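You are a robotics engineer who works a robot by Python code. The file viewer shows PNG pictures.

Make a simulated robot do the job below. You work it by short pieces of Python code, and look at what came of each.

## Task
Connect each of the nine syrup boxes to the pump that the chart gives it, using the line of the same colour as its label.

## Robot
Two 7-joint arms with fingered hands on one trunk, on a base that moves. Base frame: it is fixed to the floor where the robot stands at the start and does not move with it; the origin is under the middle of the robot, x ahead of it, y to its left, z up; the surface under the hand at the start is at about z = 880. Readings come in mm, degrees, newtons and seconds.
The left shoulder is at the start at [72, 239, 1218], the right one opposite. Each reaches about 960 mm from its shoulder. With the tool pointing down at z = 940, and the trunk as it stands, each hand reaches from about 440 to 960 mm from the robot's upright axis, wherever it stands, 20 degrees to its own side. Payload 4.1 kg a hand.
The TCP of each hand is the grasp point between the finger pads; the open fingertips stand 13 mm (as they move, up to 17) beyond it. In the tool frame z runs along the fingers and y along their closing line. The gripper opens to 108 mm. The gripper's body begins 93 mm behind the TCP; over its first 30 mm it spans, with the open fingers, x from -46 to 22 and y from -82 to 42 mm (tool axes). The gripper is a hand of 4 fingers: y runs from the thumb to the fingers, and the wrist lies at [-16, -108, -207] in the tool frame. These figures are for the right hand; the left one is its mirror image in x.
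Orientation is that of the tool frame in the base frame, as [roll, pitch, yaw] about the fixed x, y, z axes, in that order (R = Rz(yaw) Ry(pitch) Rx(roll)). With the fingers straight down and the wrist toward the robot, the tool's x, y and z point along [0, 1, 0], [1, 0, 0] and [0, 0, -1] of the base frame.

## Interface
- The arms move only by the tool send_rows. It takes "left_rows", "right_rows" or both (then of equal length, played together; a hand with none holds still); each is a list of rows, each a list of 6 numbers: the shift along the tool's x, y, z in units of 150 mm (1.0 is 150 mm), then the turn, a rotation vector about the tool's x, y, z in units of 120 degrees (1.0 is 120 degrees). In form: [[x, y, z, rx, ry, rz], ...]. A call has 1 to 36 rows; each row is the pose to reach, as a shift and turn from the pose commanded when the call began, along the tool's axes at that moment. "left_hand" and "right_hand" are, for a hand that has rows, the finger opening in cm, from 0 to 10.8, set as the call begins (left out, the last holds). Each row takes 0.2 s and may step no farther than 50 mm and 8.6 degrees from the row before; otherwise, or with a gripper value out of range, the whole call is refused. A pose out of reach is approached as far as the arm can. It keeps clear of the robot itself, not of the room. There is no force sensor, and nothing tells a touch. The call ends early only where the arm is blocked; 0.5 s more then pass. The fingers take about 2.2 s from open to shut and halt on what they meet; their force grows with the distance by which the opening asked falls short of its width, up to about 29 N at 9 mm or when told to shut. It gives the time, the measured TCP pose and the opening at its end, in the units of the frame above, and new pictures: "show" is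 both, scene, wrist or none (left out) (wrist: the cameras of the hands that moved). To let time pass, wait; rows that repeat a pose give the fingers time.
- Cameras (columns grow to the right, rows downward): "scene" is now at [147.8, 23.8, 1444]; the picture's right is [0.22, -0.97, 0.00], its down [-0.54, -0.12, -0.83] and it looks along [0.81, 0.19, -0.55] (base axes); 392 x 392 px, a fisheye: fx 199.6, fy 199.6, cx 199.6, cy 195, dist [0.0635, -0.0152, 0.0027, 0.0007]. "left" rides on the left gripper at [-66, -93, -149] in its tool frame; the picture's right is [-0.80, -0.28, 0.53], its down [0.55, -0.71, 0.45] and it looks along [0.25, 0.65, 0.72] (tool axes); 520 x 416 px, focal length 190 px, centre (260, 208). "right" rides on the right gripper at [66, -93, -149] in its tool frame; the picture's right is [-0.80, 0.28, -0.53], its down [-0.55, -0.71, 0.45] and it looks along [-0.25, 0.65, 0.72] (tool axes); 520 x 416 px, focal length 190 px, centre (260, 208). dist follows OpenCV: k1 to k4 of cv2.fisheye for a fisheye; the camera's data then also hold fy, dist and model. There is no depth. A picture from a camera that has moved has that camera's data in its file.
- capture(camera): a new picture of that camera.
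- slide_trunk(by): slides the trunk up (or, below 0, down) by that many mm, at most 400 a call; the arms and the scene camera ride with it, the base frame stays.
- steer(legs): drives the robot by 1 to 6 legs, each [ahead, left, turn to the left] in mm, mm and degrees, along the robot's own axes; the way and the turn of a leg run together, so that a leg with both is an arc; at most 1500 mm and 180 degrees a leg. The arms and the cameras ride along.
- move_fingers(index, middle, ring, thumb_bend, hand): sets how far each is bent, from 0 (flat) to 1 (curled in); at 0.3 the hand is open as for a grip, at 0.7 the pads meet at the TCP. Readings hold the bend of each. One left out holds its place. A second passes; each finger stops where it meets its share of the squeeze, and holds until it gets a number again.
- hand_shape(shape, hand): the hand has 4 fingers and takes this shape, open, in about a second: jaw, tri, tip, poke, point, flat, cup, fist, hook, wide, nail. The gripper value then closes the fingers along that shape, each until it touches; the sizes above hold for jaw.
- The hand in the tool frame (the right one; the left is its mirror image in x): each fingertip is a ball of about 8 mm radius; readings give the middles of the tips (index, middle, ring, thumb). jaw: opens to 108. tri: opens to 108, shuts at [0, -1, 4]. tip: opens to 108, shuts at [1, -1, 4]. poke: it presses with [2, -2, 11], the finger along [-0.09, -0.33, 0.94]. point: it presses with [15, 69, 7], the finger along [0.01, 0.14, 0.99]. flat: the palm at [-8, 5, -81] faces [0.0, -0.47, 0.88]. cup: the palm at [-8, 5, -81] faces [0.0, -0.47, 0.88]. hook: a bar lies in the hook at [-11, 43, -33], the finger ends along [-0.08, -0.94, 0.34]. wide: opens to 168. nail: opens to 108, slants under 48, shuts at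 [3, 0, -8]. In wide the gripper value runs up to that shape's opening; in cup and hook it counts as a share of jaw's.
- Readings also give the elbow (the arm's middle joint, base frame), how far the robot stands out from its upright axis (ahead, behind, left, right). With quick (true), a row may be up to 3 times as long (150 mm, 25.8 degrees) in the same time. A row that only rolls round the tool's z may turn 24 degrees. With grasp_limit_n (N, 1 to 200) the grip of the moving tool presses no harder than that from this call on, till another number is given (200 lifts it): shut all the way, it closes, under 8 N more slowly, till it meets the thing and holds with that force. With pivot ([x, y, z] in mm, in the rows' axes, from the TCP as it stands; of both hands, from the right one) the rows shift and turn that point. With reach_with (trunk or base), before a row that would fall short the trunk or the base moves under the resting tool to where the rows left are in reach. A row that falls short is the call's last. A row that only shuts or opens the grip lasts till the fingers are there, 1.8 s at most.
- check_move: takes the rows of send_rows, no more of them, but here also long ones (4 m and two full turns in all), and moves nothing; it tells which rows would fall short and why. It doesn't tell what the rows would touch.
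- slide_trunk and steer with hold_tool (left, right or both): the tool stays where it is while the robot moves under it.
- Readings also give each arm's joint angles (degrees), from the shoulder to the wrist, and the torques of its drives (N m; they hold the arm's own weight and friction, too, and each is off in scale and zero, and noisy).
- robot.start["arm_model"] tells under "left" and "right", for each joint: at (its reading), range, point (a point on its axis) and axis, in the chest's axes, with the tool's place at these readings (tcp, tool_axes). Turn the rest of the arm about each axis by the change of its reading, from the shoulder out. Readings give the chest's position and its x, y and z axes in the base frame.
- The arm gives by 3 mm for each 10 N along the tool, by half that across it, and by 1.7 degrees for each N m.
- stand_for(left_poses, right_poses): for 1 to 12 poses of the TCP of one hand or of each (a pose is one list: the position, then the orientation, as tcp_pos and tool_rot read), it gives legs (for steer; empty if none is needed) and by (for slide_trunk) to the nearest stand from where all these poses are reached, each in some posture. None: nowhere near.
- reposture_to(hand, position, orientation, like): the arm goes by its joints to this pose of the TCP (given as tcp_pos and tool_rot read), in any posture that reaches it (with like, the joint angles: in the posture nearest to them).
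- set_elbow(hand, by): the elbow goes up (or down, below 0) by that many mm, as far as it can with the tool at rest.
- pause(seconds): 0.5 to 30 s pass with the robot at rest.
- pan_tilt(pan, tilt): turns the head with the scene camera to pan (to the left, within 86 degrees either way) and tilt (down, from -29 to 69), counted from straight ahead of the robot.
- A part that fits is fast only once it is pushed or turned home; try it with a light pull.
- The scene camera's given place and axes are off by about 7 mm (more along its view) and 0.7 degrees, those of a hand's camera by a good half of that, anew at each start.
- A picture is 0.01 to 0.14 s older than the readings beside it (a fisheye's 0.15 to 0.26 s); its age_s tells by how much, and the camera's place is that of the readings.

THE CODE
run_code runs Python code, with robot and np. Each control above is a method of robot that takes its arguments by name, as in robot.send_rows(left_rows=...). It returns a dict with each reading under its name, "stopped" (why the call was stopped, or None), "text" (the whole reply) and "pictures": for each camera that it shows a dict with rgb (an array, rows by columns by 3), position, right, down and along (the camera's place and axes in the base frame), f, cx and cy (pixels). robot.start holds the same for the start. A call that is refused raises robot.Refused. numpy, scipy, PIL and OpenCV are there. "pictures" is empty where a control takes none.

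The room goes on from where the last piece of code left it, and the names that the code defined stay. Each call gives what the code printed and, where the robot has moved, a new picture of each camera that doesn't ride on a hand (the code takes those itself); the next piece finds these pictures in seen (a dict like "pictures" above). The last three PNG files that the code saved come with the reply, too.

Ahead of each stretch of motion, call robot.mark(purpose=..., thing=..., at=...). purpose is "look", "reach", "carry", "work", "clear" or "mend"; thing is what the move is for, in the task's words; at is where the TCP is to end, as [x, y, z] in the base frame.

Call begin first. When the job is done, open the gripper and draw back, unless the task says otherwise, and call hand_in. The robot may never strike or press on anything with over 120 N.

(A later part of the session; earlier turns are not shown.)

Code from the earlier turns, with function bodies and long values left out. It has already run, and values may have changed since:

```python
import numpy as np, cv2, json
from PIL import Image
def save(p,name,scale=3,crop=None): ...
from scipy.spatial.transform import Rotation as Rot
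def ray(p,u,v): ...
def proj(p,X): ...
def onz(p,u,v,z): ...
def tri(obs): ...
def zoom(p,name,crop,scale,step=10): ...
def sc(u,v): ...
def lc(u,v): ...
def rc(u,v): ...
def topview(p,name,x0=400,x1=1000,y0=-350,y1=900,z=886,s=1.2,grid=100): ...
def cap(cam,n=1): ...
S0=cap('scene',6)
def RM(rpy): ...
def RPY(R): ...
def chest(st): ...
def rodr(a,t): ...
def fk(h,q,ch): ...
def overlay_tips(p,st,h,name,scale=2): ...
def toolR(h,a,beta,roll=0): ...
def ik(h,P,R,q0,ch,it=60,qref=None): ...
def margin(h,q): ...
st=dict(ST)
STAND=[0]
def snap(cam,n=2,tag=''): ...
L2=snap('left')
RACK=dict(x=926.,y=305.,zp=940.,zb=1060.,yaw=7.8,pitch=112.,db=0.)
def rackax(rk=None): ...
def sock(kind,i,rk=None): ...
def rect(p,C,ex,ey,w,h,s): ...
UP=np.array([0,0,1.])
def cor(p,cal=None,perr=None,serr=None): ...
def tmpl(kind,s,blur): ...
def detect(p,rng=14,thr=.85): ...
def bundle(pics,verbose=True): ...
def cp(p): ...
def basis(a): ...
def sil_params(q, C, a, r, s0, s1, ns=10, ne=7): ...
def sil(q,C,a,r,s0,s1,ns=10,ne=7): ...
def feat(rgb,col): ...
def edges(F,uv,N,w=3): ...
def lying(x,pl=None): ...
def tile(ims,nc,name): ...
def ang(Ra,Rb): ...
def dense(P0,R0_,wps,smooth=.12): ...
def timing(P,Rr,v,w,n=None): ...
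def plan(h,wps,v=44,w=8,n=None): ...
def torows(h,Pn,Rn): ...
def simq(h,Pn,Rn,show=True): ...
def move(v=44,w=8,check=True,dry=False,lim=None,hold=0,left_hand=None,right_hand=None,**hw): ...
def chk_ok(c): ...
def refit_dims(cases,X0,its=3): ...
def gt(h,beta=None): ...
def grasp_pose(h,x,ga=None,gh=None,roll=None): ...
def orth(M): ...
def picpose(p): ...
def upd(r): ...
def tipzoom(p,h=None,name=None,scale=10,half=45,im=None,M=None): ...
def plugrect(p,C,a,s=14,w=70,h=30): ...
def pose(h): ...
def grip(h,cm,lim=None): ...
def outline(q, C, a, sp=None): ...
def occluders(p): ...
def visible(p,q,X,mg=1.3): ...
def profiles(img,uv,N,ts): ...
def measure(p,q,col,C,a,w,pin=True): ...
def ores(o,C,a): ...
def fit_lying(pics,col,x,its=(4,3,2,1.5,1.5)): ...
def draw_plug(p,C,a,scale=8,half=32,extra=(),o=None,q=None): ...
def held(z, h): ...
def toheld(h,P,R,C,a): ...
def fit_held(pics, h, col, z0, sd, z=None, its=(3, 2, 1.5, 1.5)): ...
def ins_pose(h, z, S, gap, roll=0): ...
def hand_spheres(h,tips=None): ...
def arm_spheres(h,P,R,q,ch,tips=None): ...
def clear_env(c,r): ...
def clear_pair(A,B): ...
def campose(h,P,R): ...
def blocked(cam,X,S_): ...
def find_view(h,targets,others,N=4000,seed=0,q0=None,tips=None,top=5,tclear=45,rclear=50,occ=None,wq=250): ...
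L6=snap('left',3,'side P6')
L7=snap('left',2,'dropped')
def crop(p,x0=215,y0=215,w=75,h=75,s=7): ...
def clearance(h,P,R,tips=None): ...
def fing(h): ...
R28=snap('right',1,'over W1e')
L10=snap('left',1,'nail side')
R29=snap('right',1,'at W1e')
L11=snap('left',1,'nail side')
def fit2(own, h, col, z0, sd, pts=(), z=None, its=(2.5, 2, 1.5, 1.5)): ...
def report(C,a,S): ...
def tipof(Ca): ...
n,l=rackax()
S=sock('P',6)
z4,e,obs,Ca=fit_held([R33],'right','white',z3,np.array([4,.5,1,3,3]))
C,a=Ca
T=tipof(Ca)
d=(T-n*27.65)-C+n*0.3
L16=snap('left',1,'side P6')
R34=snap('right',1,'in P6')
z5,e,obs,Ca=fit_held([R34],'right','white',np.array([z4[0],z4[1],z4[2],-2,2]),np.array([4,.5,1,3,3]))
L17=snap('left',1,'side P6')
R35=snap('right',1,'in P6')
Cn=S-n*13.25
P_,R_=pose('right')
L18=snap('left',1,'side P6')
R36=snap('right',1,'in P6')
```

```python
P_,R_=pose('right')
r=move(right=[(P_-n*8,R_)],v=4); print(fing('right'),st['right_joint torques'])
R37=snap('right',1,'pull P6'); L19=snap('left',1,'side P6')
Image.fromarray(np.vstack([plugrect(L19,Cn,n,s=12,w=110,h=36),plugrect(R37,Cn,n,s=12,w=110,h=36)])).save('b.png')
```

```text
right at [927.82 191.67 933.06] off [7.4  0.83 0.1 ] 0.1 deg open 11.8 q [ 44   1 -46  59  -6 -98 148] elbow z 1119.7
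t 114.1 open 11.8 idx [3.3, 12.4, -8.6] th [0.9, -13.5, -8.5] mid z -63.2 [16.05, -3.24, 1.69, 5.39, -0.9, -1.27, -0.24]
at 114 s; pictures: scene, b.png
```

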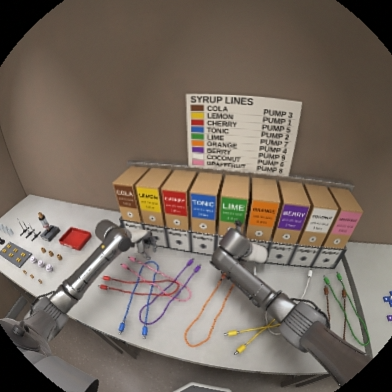

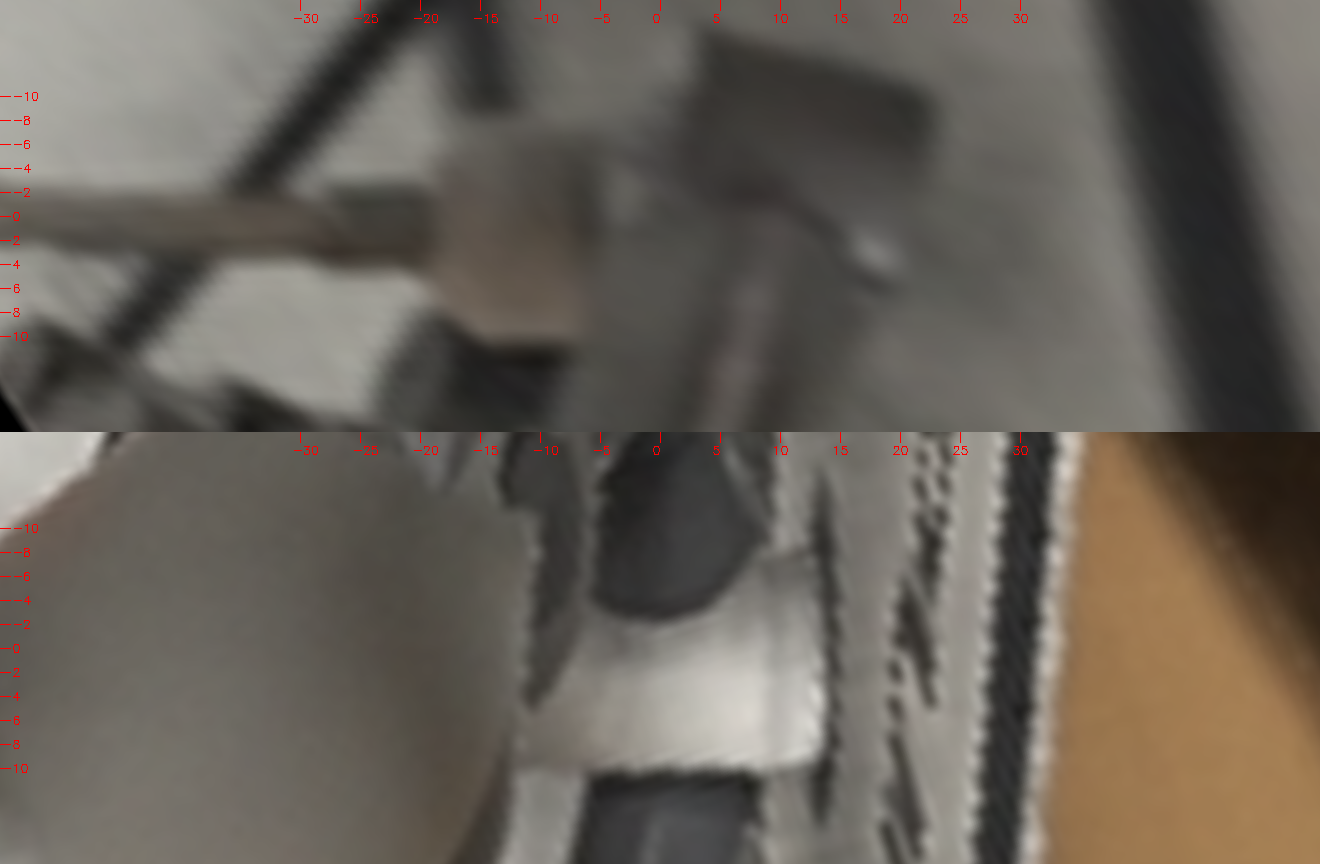

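```python
P_,R_=pose('right')
robot.mark(purpose='clear',thing='white coconut line at pump 6',at=(P_-n*120+[0,0,110]).tolist())
r=grip('right',3.0)
P_,R_=pose('right')
r=move(right=[(P_-n*22+[0,0,26],R_),(P_-n*120+[0,0,110],R_)],v=40)
R38=snap('right',1,'after P6'); L20=snap('left',1,'after P6'); S6=snap('scene')
for u,v in [(259,344),(274,343),(109,327),(97,323)]: print(onz(cp(S0),u,v,0))
save(R38,'a.png',2); save(S6,'b.png',4,(80,190,392,392))
Image.fromarray(np.vstack([plugrect(L20,Cn,n,s=12,w=110,h=36),plugrect(R38,Cn,n,s=12,w=110,h=36)])).save('c.png')
```

```text
right opening 31.9 tips [[1.1, 22.8, -8.1], [-8.3, -4.3, -51.2], [-27.3, -8.0, -59.9], [0.0, -23.3, -8.9]] t 116.2
Traceback (most recent call last):
  File "code55", line 6, in <module>
    r=move(right=[(P_-n*22+[0,0,26],R_),(P_-n*120+[0,0,110],R_)],v=40)
  File "code12", line 50, in move
    if not chk_ok(c): raise RuntimeError(c['text'])
                      ^^^^^^^^^^^^^^^^^^^^^^^^^^^^^
RuntimeError: right hand would fall short: row 5, 6 (row 5: the arm would meet the robot's body; short by 4.0 mm and 0.0 degrees; the last pose is in reach with the trunk moved by -100.0 mm; with reach_with the robot looks for a place from which the rows are in reach)
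right fingertips at the last pose, as now bent (base frame): [[806.0, 153.0, 1049.0], [775.0, 173.0, 1085.0], [755.0, 175.0, 1086.0], [799.0, 199.0, 1054.0]]
at 116 s; pictures: scene
```

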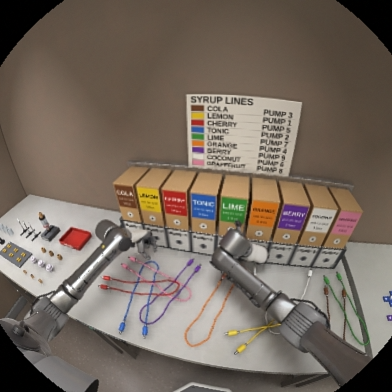

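```python
P_,R_=pose('right')
r=move(right=[(P_-n*22+[0,0,26],R_),(P_-n*110+[0,0,85]-l*100,R_)],v=40)
R38=snap('right',1,'after P6'); L20=snap('left',1,'after P6'); S6=snap('scene')
for u,v in [(259,344),(274,343),(109,327),(97,323)]: print(onz(cp(S0),u,v,0))
save(R38,'a.png',2); save(S6,'b.png',4,(80,190,392,392))
Image.fromarray(np.vstack([plugrect(L20,Cn,n,s=12,w=110,h=36)])).save('c.png')
```

```text
right at [ 829.2    75.01 1015.68] off [ 1.57 -2.45 -2.34] 0.3 deg open 31.9 q [  24    5  -31  100  -26 -115  123] elbow z 1045.5
[ 593.13 -272.71    0.  ]
[ 609.9  -376.95    0.  ]
[450.3  773.43   0.  ]
[441.62 877.9    0.  ]
at 118 s; pictures: scene, a.png, b.png, c.png
```

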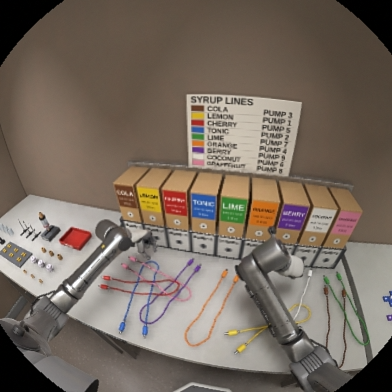

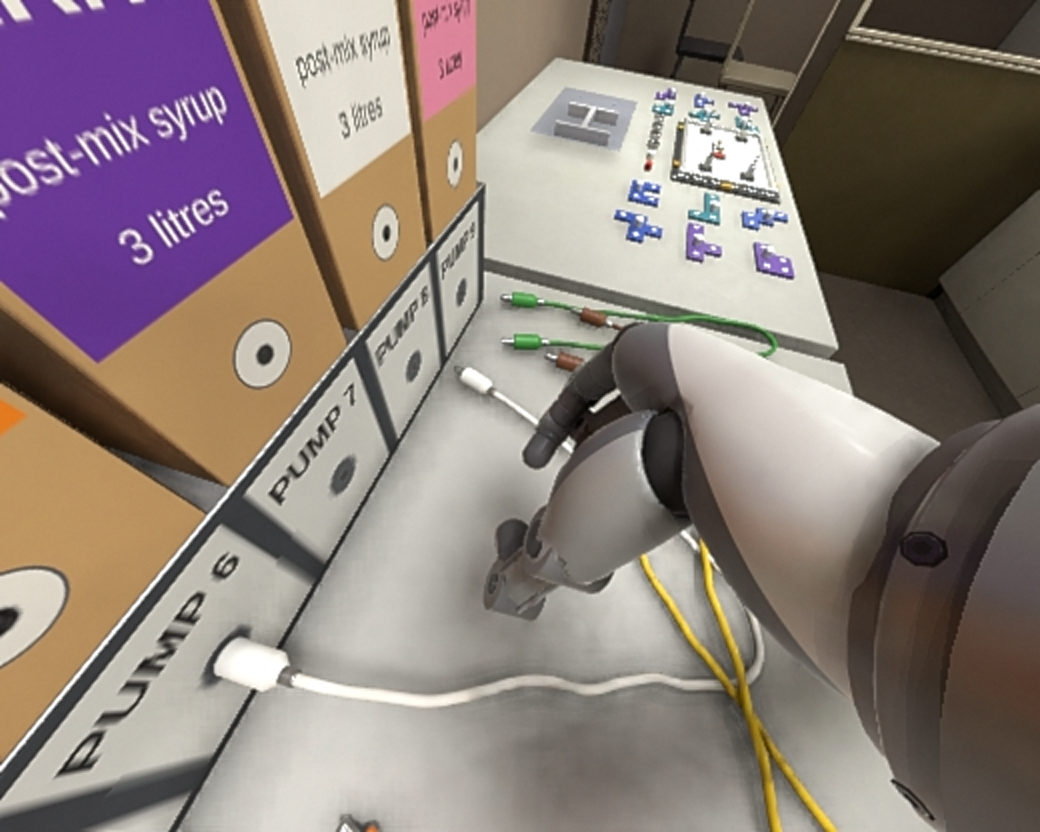

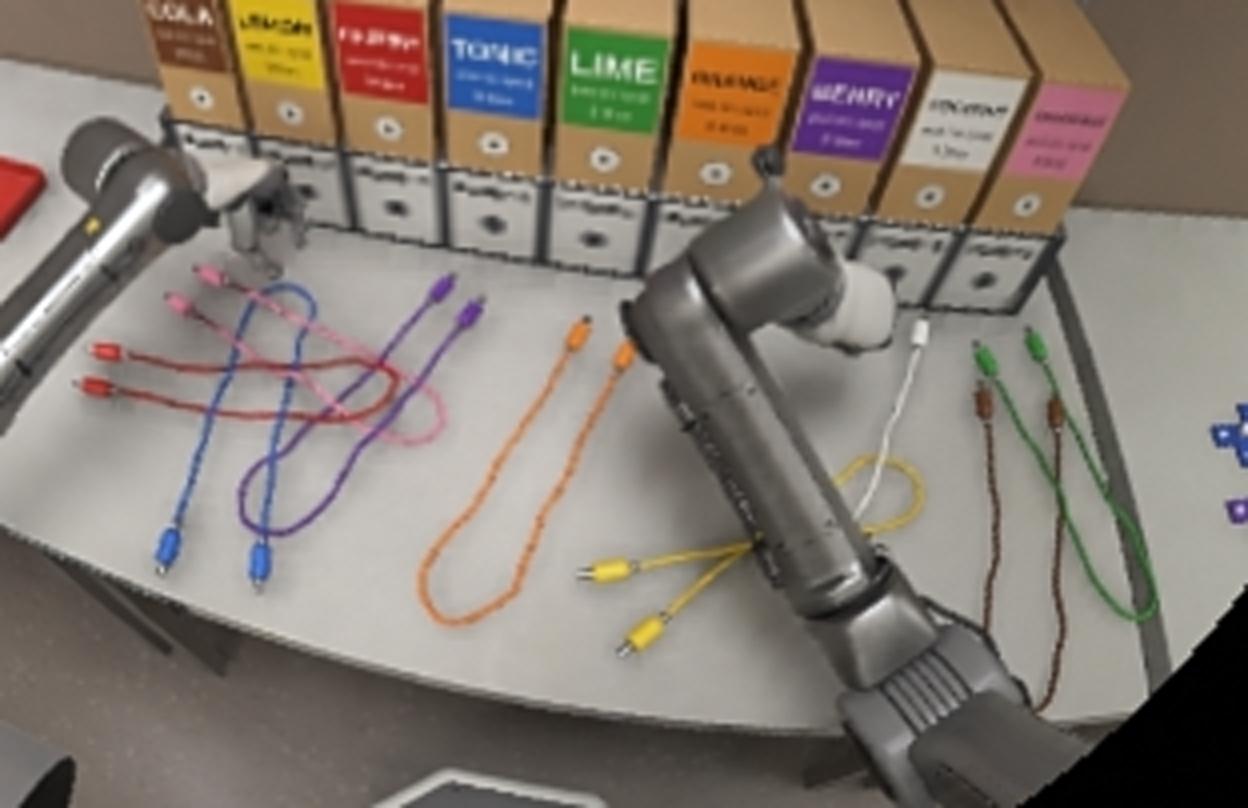

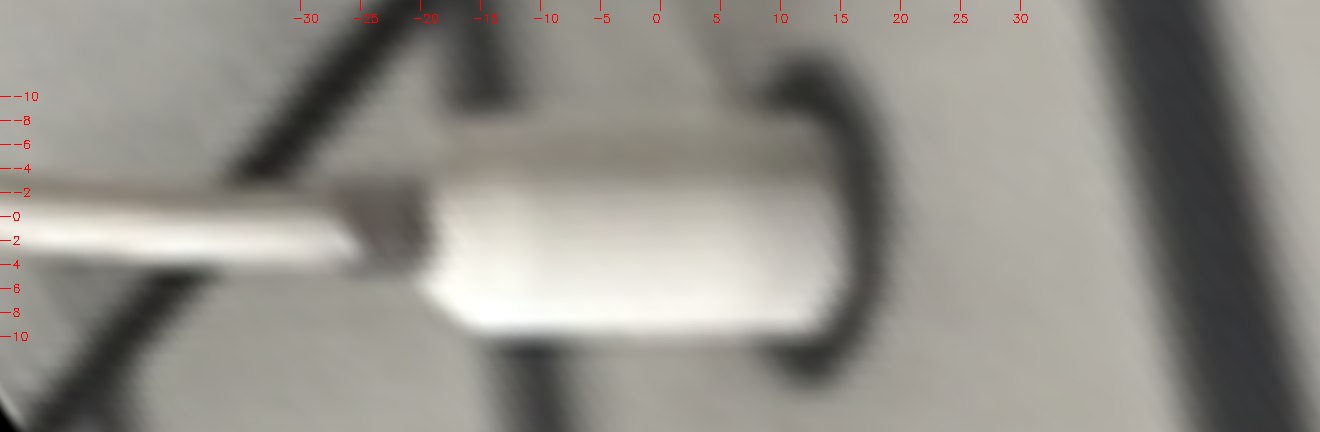

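```python
DONE={('P',6):'white'}
BETA=32.
for D in (740,790):
  ch_=(np.array([0,0,1425.]),np.eye(3))
  for y in (-150,-250,-350,-450,-550):
    out=[]
    for nm,dx,z,yaw,roll in [('pick-20',90,881,-20,0),('hover',130,960,-20,0),('pump',13,932,0,5),('box',13,1052,0,5),('prebox',70,1052,0,5),('boxR20',13,1052,0,20)]:
        t=np.radians(yaw); R=toolR('right',[np.cos(t),np.sin(t),0],BETA,roll)
        q,e,er,pts=ik('right',np.array([D-dx,y,z]),R,[25,5,-20,80,-25,-80,120],ch_,it=30)
        out.append('%s j2 %d j4 %d j6 %d j7 %d%s'%(nm,q[1],q[3],q[5],q[6],'' if e<1 and er<.5 else ' X'))
    print(D,y,' | '.join(out))
topview(cp(S6),'a.png',s=1.2);
```

```text
740 -150 pick-20 j2 -14 j4 44 j6 -89 j7 155 | hover j2 -16 j4 68 j6 -99 j7 140 | pump j2 -6 j4 56 j6 -80 j7 134 | box j2 -8 j4 72 j6 -93 j7 121 | prebox j2 -10 j4 84 j6 -96 j7 117 | boxR20 j2 -7 j4 79 j6 -93 j7 120
740 -250 pick-20 j2 -9 j4 55 j6 -84 j7 145 | hover j2 -11 j4 77 j6 -93 j7 131 | pump j2 -1 j4 63 j6 -75 j7 125 | box j2 -3 j4 78 j6 -89 j7 111 | prebox j2 -5 j4 90 j6 -92 j7 108 | boxR20 j2 -1 j4 84 j6 -91 j7 111
740 -350 pick-20 j2 -3 j4 59 j6 -78 j7 137 | hover j2 -6 j4 81 j6 -87 j7 123 | pump j2 4 j4 65 j6 -70 j7 117 | box j2 3 j4 81 j6 -85 j7 104 | prebox j2 1 j4 93 j6 -88 j7 100 | boxR20 j2 5 j4 84 j6 -89 j7 104
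740 -450 pick-20 j2 2 j4 59 j6 -71 j7 131 | hover j2 0 j4 81 j6 -81 j7 117 | pump j2 11 j4 63 j6 -64 j7 111 | box j2 11 j4 79 j6 -81 j7 100 | prebox j2 10 j4 92 j6 -85 j7 96 | boxR20 j2 14 j4 81 j6 -85 j7 99
740 -550 pick-20 j2 10 j4 54 j6 -64 j7 127 | hover j2 8 j4 77 j6 -76 j7 112 | pump j2 19 j4 55 j6 -57 j7 107 | box j2 21 j4 73 j6 -75 j7 97 | prebox j2 20 j4 86 j6 -80 j7 94 | boxR20 j2 25 j4 73 j6 -79 j7 96
790 -150 pick-20 j2 -12 j4 26 j6 -84 j7 162 | hover j2 -15 j4 57 j6 -96 j7 144 | pump j2 -6 j4 39 j6 -74 j7 139 | box j2 -6 j4 59 j6 -89 j7 125 | prebox j2 -9 j4 73 j6 -93 j7 120 | boxR20 j2 -5 j4 67 j6 -88 j7 123
790 -250 pick-20 j2 -7 j4 40 j6 -80 j7 150 | hover j2 -10 j4 66 j6 -91 j7 134 | pump j2 0 j4 48 j6 -70 j7 129 | box j2 -1 j4 66 j6 -85 j7 116 | prebox j2 -3 j4 80 j6 -89 j7 111 | boxR20 j2 0 j4 72 j6 -86 j7 114
790 -350 pick-20 j2 -1 j4 45 j6 -75 j7 142 | hover j2 -4 j4 71 j6 -85 j7 126 | pump j2 6 j4 51 j6 -65 j7 122 | box j2 5 j4 68 j6 -81 j7 108 | prebox j2 3 j4 82 j6 -85 j7 104 | boxR20 j2 7 j4 72 j6 -84 j7 106
790 -450 pick-20 j2 5 j4 45 j6 -68 j7 136 | hover j2 1 j4 70 j6 -79 j7 120 | pump j2 13 j4 47 j6 -59 j7 116 | box j2 13 j4 66 j6 -76 j7 103 | prebox j2 11 j4 81 j6 -81 j7 99 | boxR20 j2 16 j4 68 j6 -80 j7 101
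790 -550 pick-20 j2 13 j4 37 j6 -60 j7 134 | hover j2 10 j4 66 j6 -73 j7 116 | pump j2 21 j4 37 j6 -50 j7 112 | box j2 22 j4 59 j6 -69 j7 100 | prebox j2 21 j4 75 j6 -75 j7 96 | boxR20 j2 26 j4 58 j6 -73 j7 97
at 118 s; pictures: a.png
```

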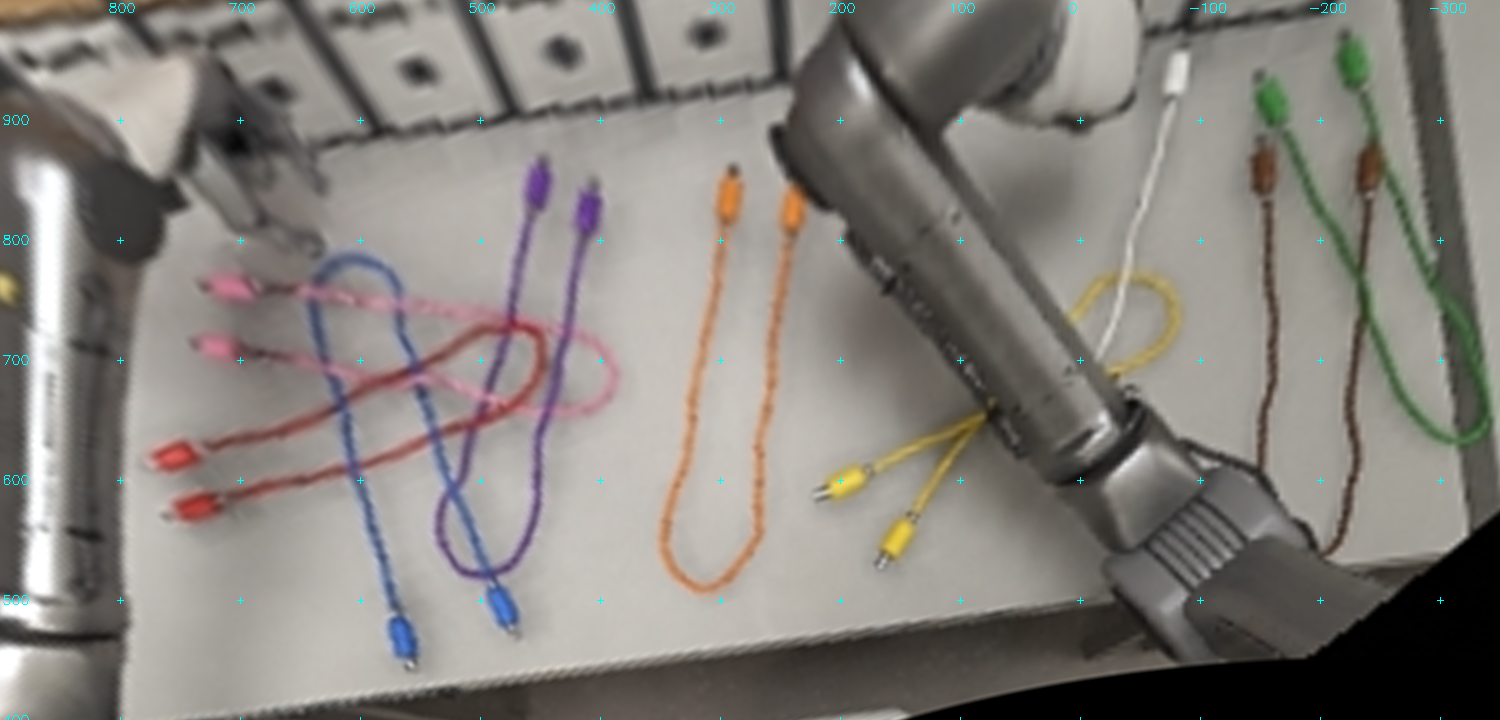

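```python
U1,e,_=fit_lying([L6,L7,L2],'purple',[822,411,-12]); U2,e2,_=fit_lying([L6,L7,L2],'purple',[845,452,-10]); print(U1,e,U2,e2)
def lateral(X):
    c,C=chest(st); return float((np.array(X[:2])-c[:2])@C[:2,1]),float((np.array(X[:2])-c[:2])@C[:2,0])
def facedist():
    return float((sock('P',5)-np.r_[st['robot x, y, heading'][:2],0])@rackax()[0])
def stand(dl,D=752):
    hd=st['robot x, y, heading'][2]; dh=RACK['yaw']-np.degrees(np.arctan2(st['chest axes'][0][1],st['chest axes'][0][0])); dx=facedist()-D
    r=upd(robot.steer(legs=[[float(dx),float(dl),float(dh) if abs(dh)>1 else 0.]])); STAND[0]+=1
    print('base',st['robot x, y, heading'],'face %.0f'%facedist(),'t',st['time_s']); return r
print(lateral(U1),facedist())
robot.mark(purpose='reach',thing='purple berry line, first connector',at=[U1[0],U1[1],881])
r=upd(robot.slide_trunk(by=40))
stand(lateral(U1)[0]+230)
R39=snap('right',1); L21=snap('left',1); S7=snap('scene')
save(R39,'a.png',2); save(L21,'b.png',2); print(pose('right')[0],pose('left')[0],lateral(pose('right')[0]),lateral(pose('left')[0]))
```

```text
[819.76 410.74 -10.56] 0.4194039339254286 [840.49 452.52 -11.51] 0.43386805334560324
(154.1993306338189, 647.1750951031141) 743.9851609046899
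base [134.7, 547.8, 7.3] face 751 t 122.1
[ 771.78  448.97 1058.73] [ 721.55  971.16 1000.27] (-178.9641032539519, 612.3318628342932) (345.34698933604756, 629.094705556963)
at 122 s; pictures: scene, a.png, b.png
```

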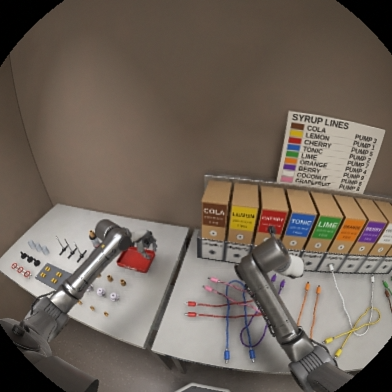

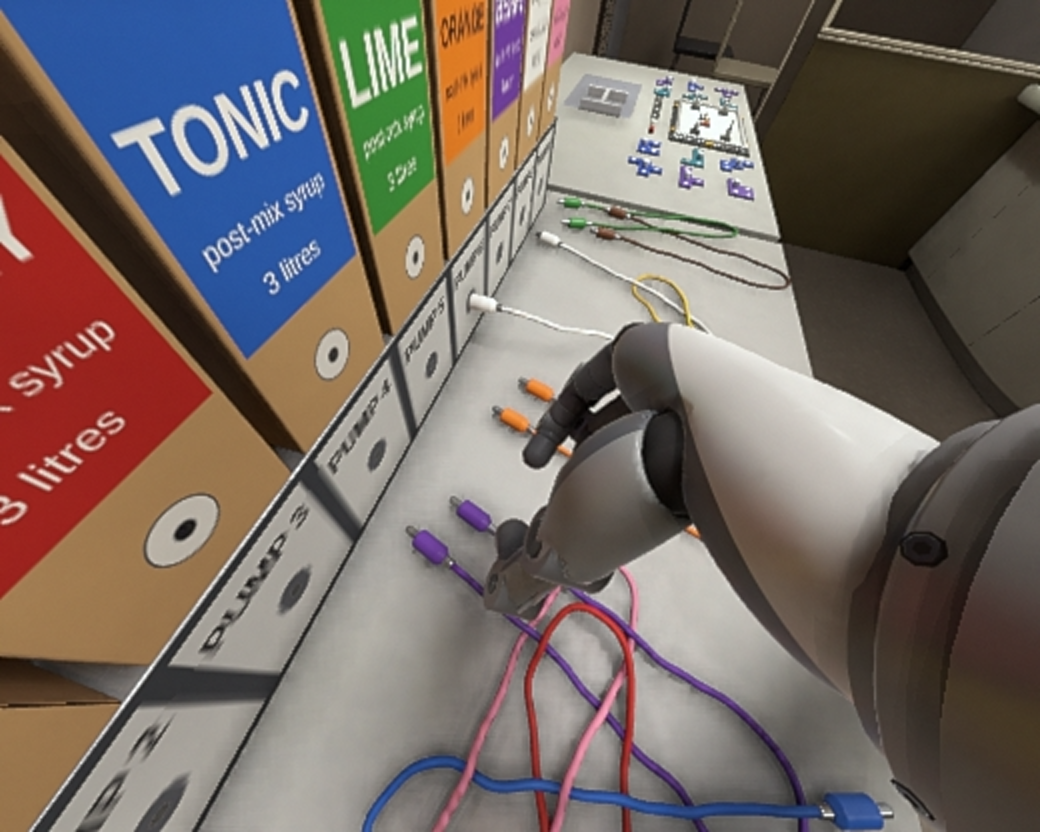

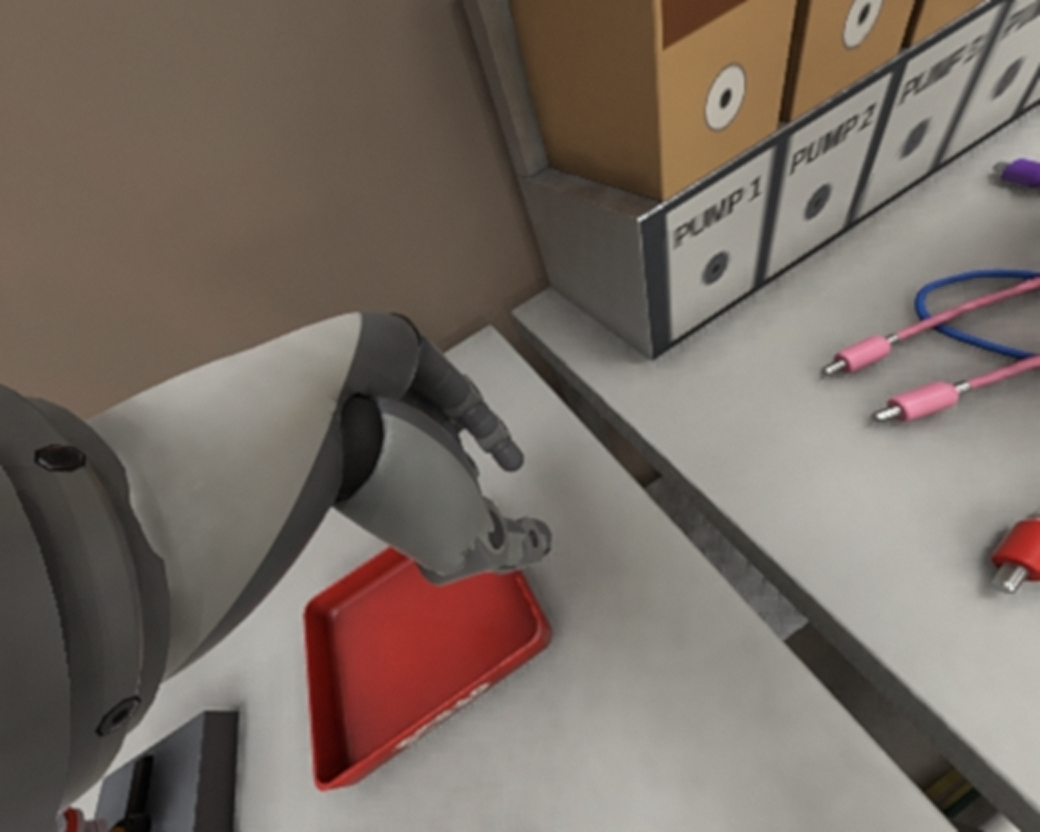

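```python
zoom(R28,'a.png',(225,170,315,320),6)
P_,R_=picpose(R28)
for nm,a_,b_ in [('IP bolt',(246,290.5),(471.3,82.3)),('MCP bolt',(267,270.5),(497.5,51.8))]:
    X,res=tri([(cp(R28),*a_),(cor(L10),*b_)]); print(nm,R_.T@(X-P_),res)
zoom(L11,'b.png',(440,60,510,120),12)
P_,R_=picpose(R29)
for u,v in [(457,103),(460,105.5),(468,106.5),(476,104),(480,98)]:
    d=ray(cor(L11),u,v); o=cor(L11)['position']
    for yy in(-45,-55):
        t=(yy-(R_.T@(o-P_))[1])/(R_.T@d)[1]; X=o+t*d; print((u,v),yy,R_.T@(X-P_),'height %.1f'%(X[2]-880))
detect(R39); detect(L21)
U1,e,o1=fit_lying([R39,L6],'purple',U1); U2,e2,o2=fit_lying([R39,L6],'purple',U2); print(U1,e,U2,e2)
C,a=lying(U1); d=lying(U2)[0]-C; print('neighbour along',d@a,'left',np.cross(a,d)[2])
```

```text
IP bolt [  7.22 -46.28 -17.19] [array([-0.6, -0.4]), array([0.5, 0. ])]
MCP bolt [ 13.32 -41.13 -51.88] [array([-0.4, -0.2]), array([ 0.3, -0. ])]
(457, 103) -45 [  8.11 -45.   -10.02] height 13.2
(457, 103) -55 [ 11.17 -55.   -14.63] height 18.7
(460, 105.5) -45 [  1.92 -45.    -8.79] height 9.1
(460, 105.5) -55 [  5.13 -55.   -13.43] height 14.7
(468, 106.5) -45 [ -7.39 -45.   -11.97] height 7.4
(468, 106.5) -55 [ -3.95 -55.   -16.53] height 13.1
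(476, 104) -45 [-12.07 -45.   -18.88] height 11.2
(476, 104) -55 [ -8.51 -55.   -23.27] height 16.7
(480, 98) -45 [ -8.55 -45.   -27.16] height 20.1
(480, 98) -55 [ -5.08 -55.   -31.34] height 25.5
[819.85 410.14 -11.3 ] 0.4757355294832612 [840.22 451.86 -11.53] 0.4787902100557411
neighbour along 11.80313991288595 left 44.901851875310825
at 122 s; pictures: a.png, b.png
```

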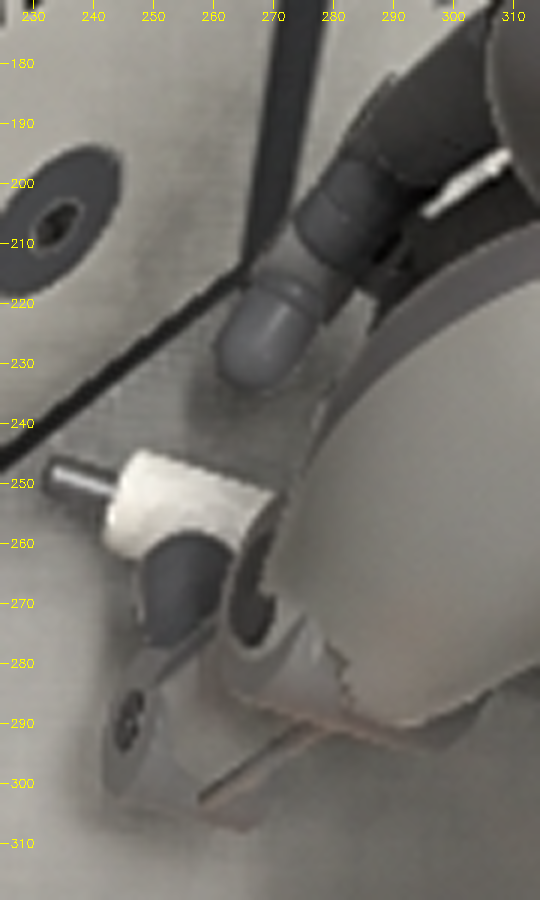

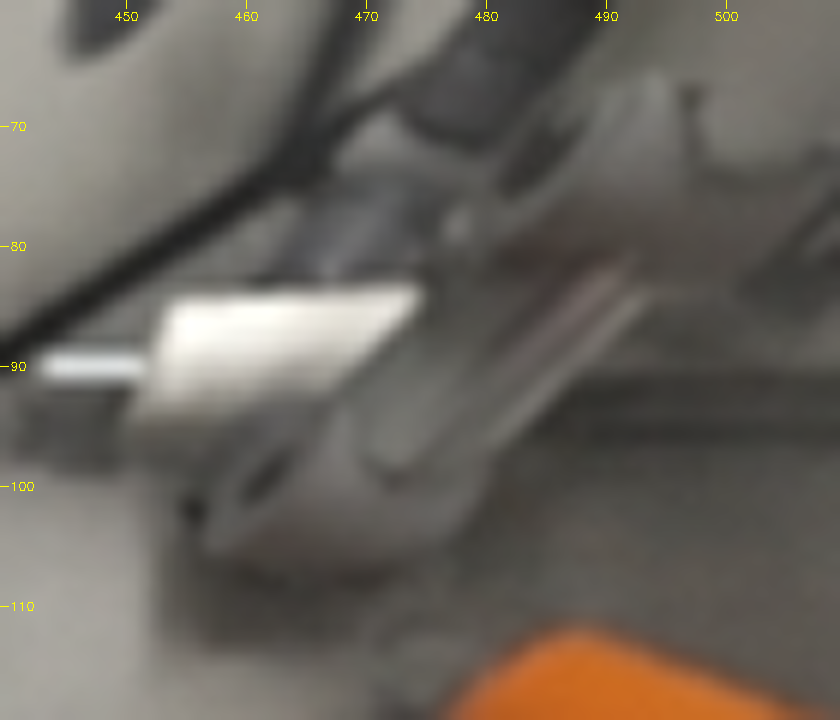

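```python
BETA=32.; GA=3.0; GH=9.6; GROLL=0
def grasp_pose(h,x,skew=0,ga=None,gh=None,roll=None):
    C,a=lying(x); a2=lying([0,0,x[2]+skew])[1]; R=toolR(h,a2,BETA,GROLL if roll is None else roll); at,ut=gt(h)
    tips=R@(-2.7*at+(GH if gh is None else gh)*ut)
    return C-a*((GA if ga is None else ga)+2.7)-tips,R
def occluders(p):
    if p['cam']=='scene': return []
    h=p['cam']; P,R=picpose(p); m=np.array([1 if h=='right' else -1,1,1]); tp=np.array(p['st'][h+'_fingertips']); out=[]
    ip=tp[3]+m*np.array([-2,-24,-8.]); dip=tp[0]+m*np.array([3,20,-13.])
    for t in np.linspace(0,1,6):
        out.append((tp[3]*(1-t)+t*ip,7+3*t)); out.append((tp[0]*(1-t)+t*dip,7.2+1.5*t)); out.append((dip*(1-t)+t*m*np.array([8,40,-55]),9))
        out.append((ip*(1-t)+t*m*np.array([0,-41,-52]),11+3*t)); out.append((m*(np.array([0,-41,-52])*(1-t)+t*np.array([4,-40,-95])),15+8*t))
    return [(P+R@c,r) for c,r in out]
RO=RM([178,15,86-4])
def obs_pose(h,S,dn=107,dl=424,dz=21,yaw=0):
    n,l=rackax(); R=Rot.from_euler('z',yaw,degrees=True).as_matrix()@RO
    if h=='right':
        Mw=np.eye(3)-2*np.outer(l,l); R=Mw@R@np.diag([-1,1,1.]); dl=-dl
    return S-n*dn+l*dl+UP*dz,R
def hover(h,col,x,skew=0,via=(),v=44,up=27,back=7,cm=2.8,**kw):
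    Pg,Rg=grasp_pose(h,x,skew); a=lying(x)[1]
    move(**{h:list(via)+[(Pg+[0,0,up]-a*back,Rg)],h+'_hand':cm},v=v,**kw)
    p=snap(h,1,'over '+col); x2,e,obs=fit_lying([p],col,x); print('plug',x2,'rms %.2f'%e,'moved',x2-x)
    return x2,draw_plug(p,*lying(x2),8,45,o=obs[0]),p
def descend(h,col,x,skew=0):
    Pg,Rg=grasp_pose(h,x,skew); move(**{h:[(Pg,Rg)]},v=12)
    p=snap(h,1,'at '+col); x2,e,obs=fit_lying([p],col,x); z=toheld(h,*pose(h),*lying(x2)); print('plug',x2,'rms %.2f'%e,'in tool',z)
    return x2,draw_plug(p,*lying(x2),8,45,o=obs[0]),p
n,l=rackax(); c_,C_=chest(st)
Sv=sock('P',5)+l*(-300-lateral(sock('P',5))[0]); Po,Ro=obs_pose('left',Sv); print(Po,lateral(Po))
U1,im1,p=hover('right','purple',U1,7,left=[(Po,Ro)])
U1,im2,p=descend('right','purple',U1,7)
tile([im1,im2],2,'a.png'); save(p,'b.png',2)
```

```text
[757.04 751.96 960.38] (123.42661183651266, 636.3433381524932)
right at [809.29 412.64 905.06] off [-0.79  0.22 -1.54] 0.3 deg open 27.4 q [ 23   3 -32  69 -31 -96 147] elbow z 1083.6
left at [758.81 750.54 962.16] off [ 1.77 -1.42  1.78] 0.2 deg open 27.4 q [ 20  20 -28  99  25 -64  26] elbow z 1091.4
plug [819.79 409.43  -9.9 ] rms 0.39 moved [-0.06 -0.7   1.4 ]
right at [818.14 410.85 881.18] off [1.27 0.58 1.58] 0.4 deg open 28.1 q [ 24   4 -33  64 -30 -91 149] elbow z 1081.6
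plug [820.43 410.91 -10.5 ] rms 0.33 in tool [ 2.32 -0.17  8.01  7.9  -0.21]
at 126 s; pictures: scene, a.png, b.png
```

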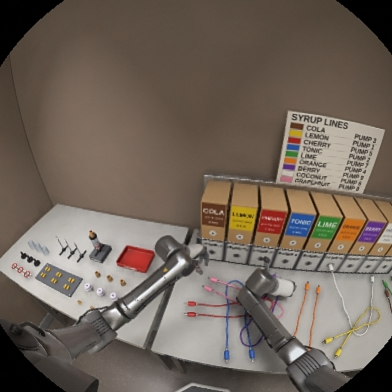

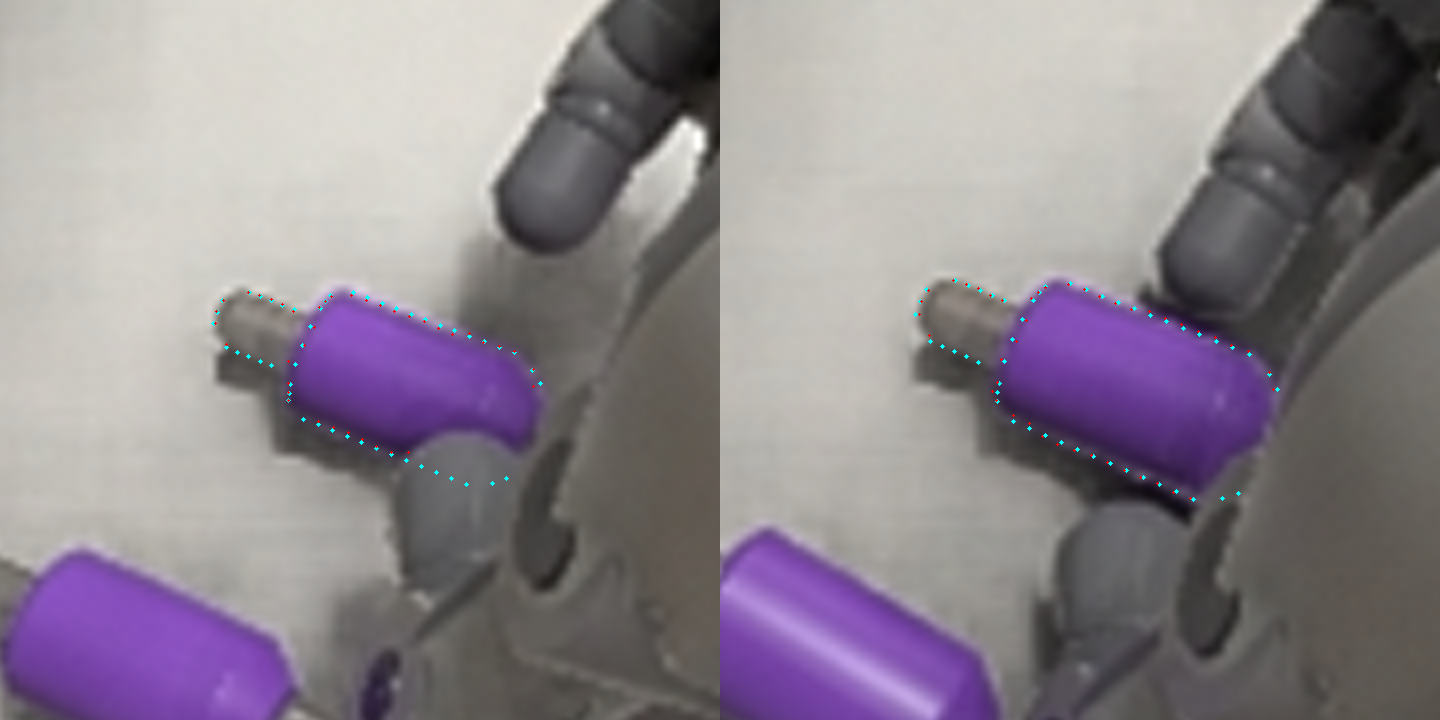

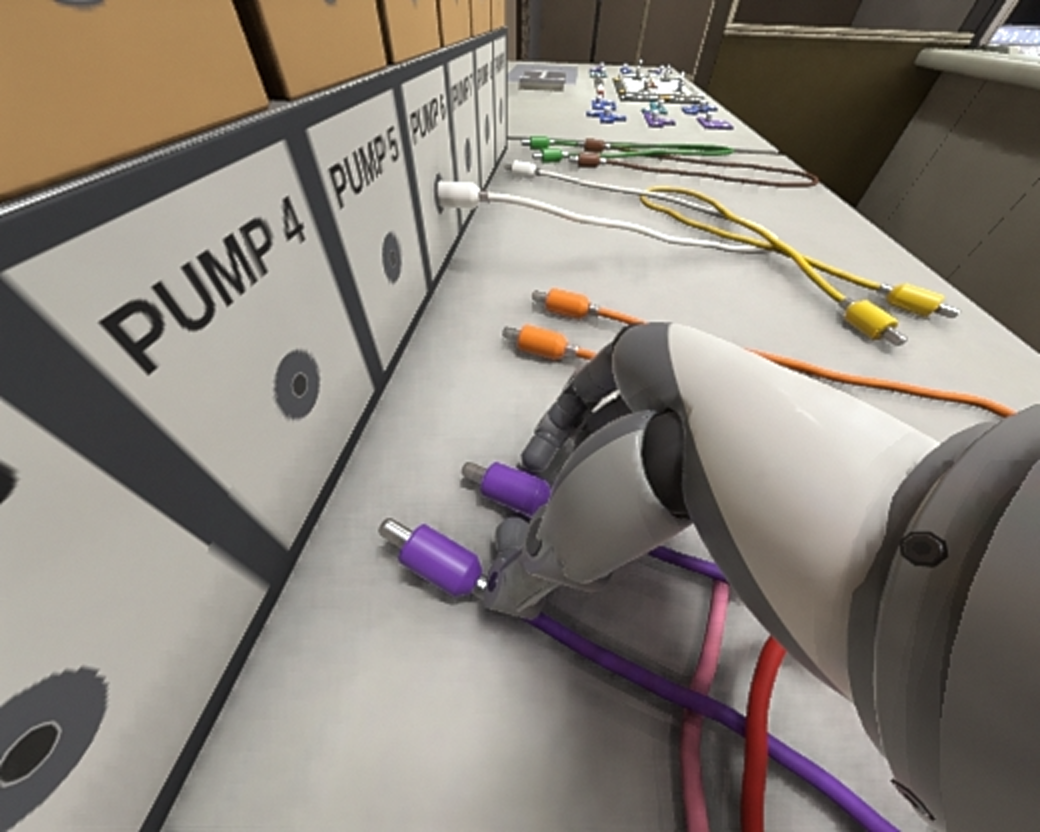

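```python
HZ={}
def close_lift(h,col,x,lim=8,lift=16,press=0.6):
    P_,R_=pose(h)
    upd(robot.send_rows(**{h+'_rows':torows(h,[P_-[0,0,press]]*6,[R_]*6),h+'_hand':0,'grasp_limit_n':5})); print(pose(h)[0],fing(h))
    p0=snap(h,1,'grip '+col); z_pre=toheld(h,*pose(h),*lying(x))
    zg,e,obs,Ca=fit_held([p0],h,col,z_pre,np.array([3,1,.7,5,1])); print('lay',z_pre,'gripped',zg,'%.2f'%e); i0=draw_plug(p0,*Ca,8,34,o=obs[0],q=obs[0]['q'])
    P_,R_=pose(h); move(**{h:[(P_+[0,0,lift],R_)],h+'_hand':0},v=8,lim=lim); print(fing(h))
    p=snap(h,1,'lifted '+col); z,e,obs,Ca=fit_held([p],h,col,zg,np.array([3,.6,1.5,4,4])); print('lifted',z,'%.2f'%e); HZ[h]=z
    return [i0,draw_plug(p,*Ca,8,34,o=obs[0],q=obs[0]['q'])]
def check_held(h,col,sd=(3,.6,1.5,6,8)):
    p=snap(h,1,'held '+col); z,e,obs,Ca=fit_held([p],h,col,HZ[h],np.array(sd),its=(4,3,2,1.5,1.5)); print('held',z,'%.2f'%e,fing(h)); HZ[h]=z
    return draw_plug(p,*Ca,8,34,o=obs[0],q=obs[0]['q']),p
ims=close_lift('right','purple',U1)
L22=snap('left',1); tile(ims,2,'a.png'); zoom(L22,'b.png',(420,60,520,170),8)
```

```text
[818.38 411.14 880.8 ] t 127.5 open 13.2 idx [2.5, 13.5, -7.3] th [1.2, -17.7, -8.5] mid z -57.7
lay [ 2.09  0.11  8.39  7.91 -0.16] gripped [ 3.74 -1.25  7.88  4.14 -0.86] 0.46
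right at [817.15 408.45 894.13] off [-1.23 -2.69 -2.67] 0.3 deg open 12.3 q [ 24   4 -32  67 -31 -93 147] elbow z 1084.0
t 128.8 open 12.3 idx [2.5, 13.5, -7.3] th [1.6, -17.7, -8.0] mid z -61.0
lifted [ 3.92 -0.55  7.29  4.69 -1.22] 0.37
at 129 s; pictures: scene, a.png, b.png
```

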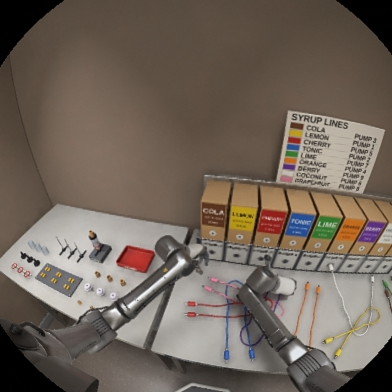

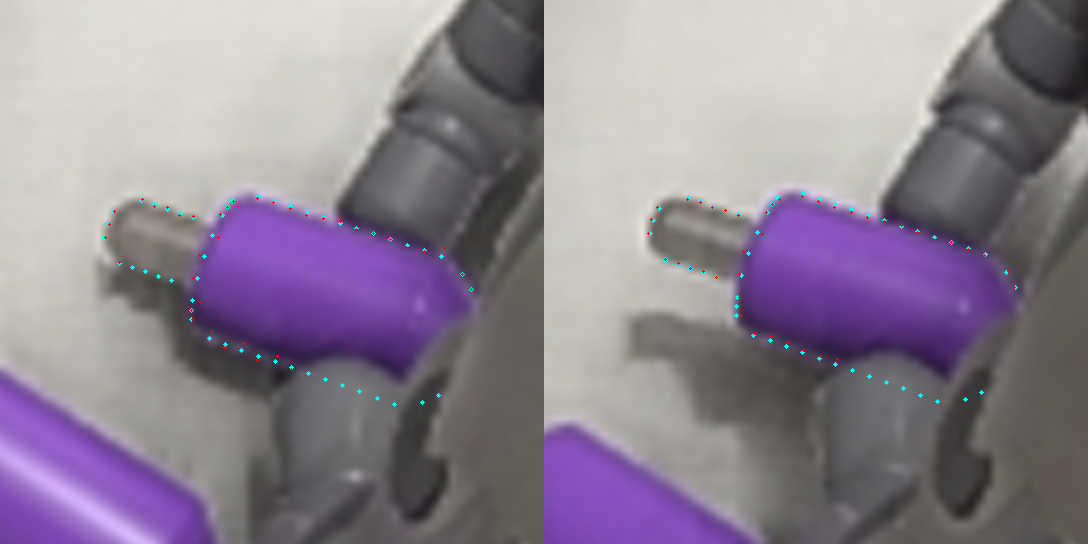

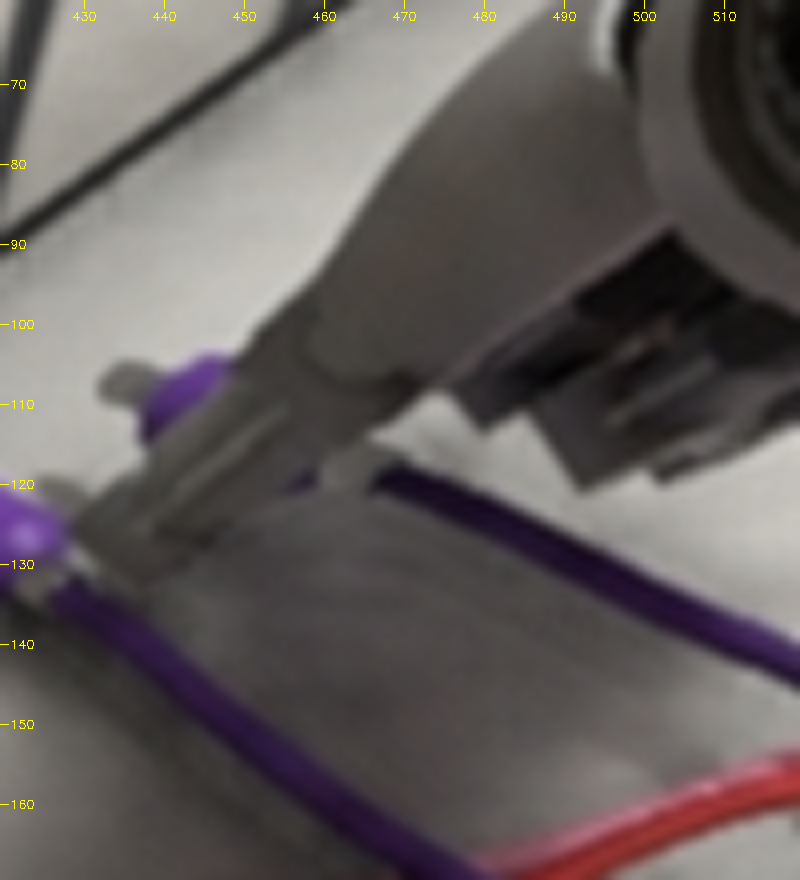

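```python
S=sock('P',9); n,l=rackax()
robot.mark(purpose='carry',thing='purple berry line to pump 9',at=ins_pose('right',HZ['right'],S,-14,5)[0].tolist())
P_,R_=pose('right'); Pc=Sv-n*95; Pc[2]=975
t=np.radians(RACK['yaw']-15); Rc=toolR('right',[np.cos(t),np.sin(t),0],BETA,3)
move(right=[(P_+[0,0,45],R_),(Pc,Rc)],v=22)
i1,p=check_held('right','purple'); L23=snap('left',1)
dl=lateral(S)[0]+300; print(dl)
stand(dl*.5)
i2,p=check_held('right','purple'); L24=snap('left',1); S8=snap('scene')
tile([i1,i2],2,'a.png'); tile([crop(L23,400,0,120,140,6),crop(L24,400,0,120,140,6)],2,'b.png'); topview(cp(S8),'c.png')
```

```text
right at [826.94 334.88 977.47] off [1.79 1.58 2.47] 0.2 deg open 13.3 q [  23   10  -25   83  -26 -101  138] elbow z 1088.4
held [ 3.72  0.47  6.17  9.59 -4.81] 0.33 t 131.2 open 13.3 idx [2.1, 13.4, -6.9] th [0.8, -18.1, -9.4] mid z -59.3
-488.18446884759885
base [165.1, 302.0, 7.1] face 753 t 133.7
held [  3.9    0.92   5.33  14.71 -11.  ] 0.28 t 133.7 open 12.5 idx [2.1, 13.4, -6.9] th [0.8, -18.1, -9.4] mid z -59.3
at 134 s; pictures: scene, a.png, b.png, c.png
```

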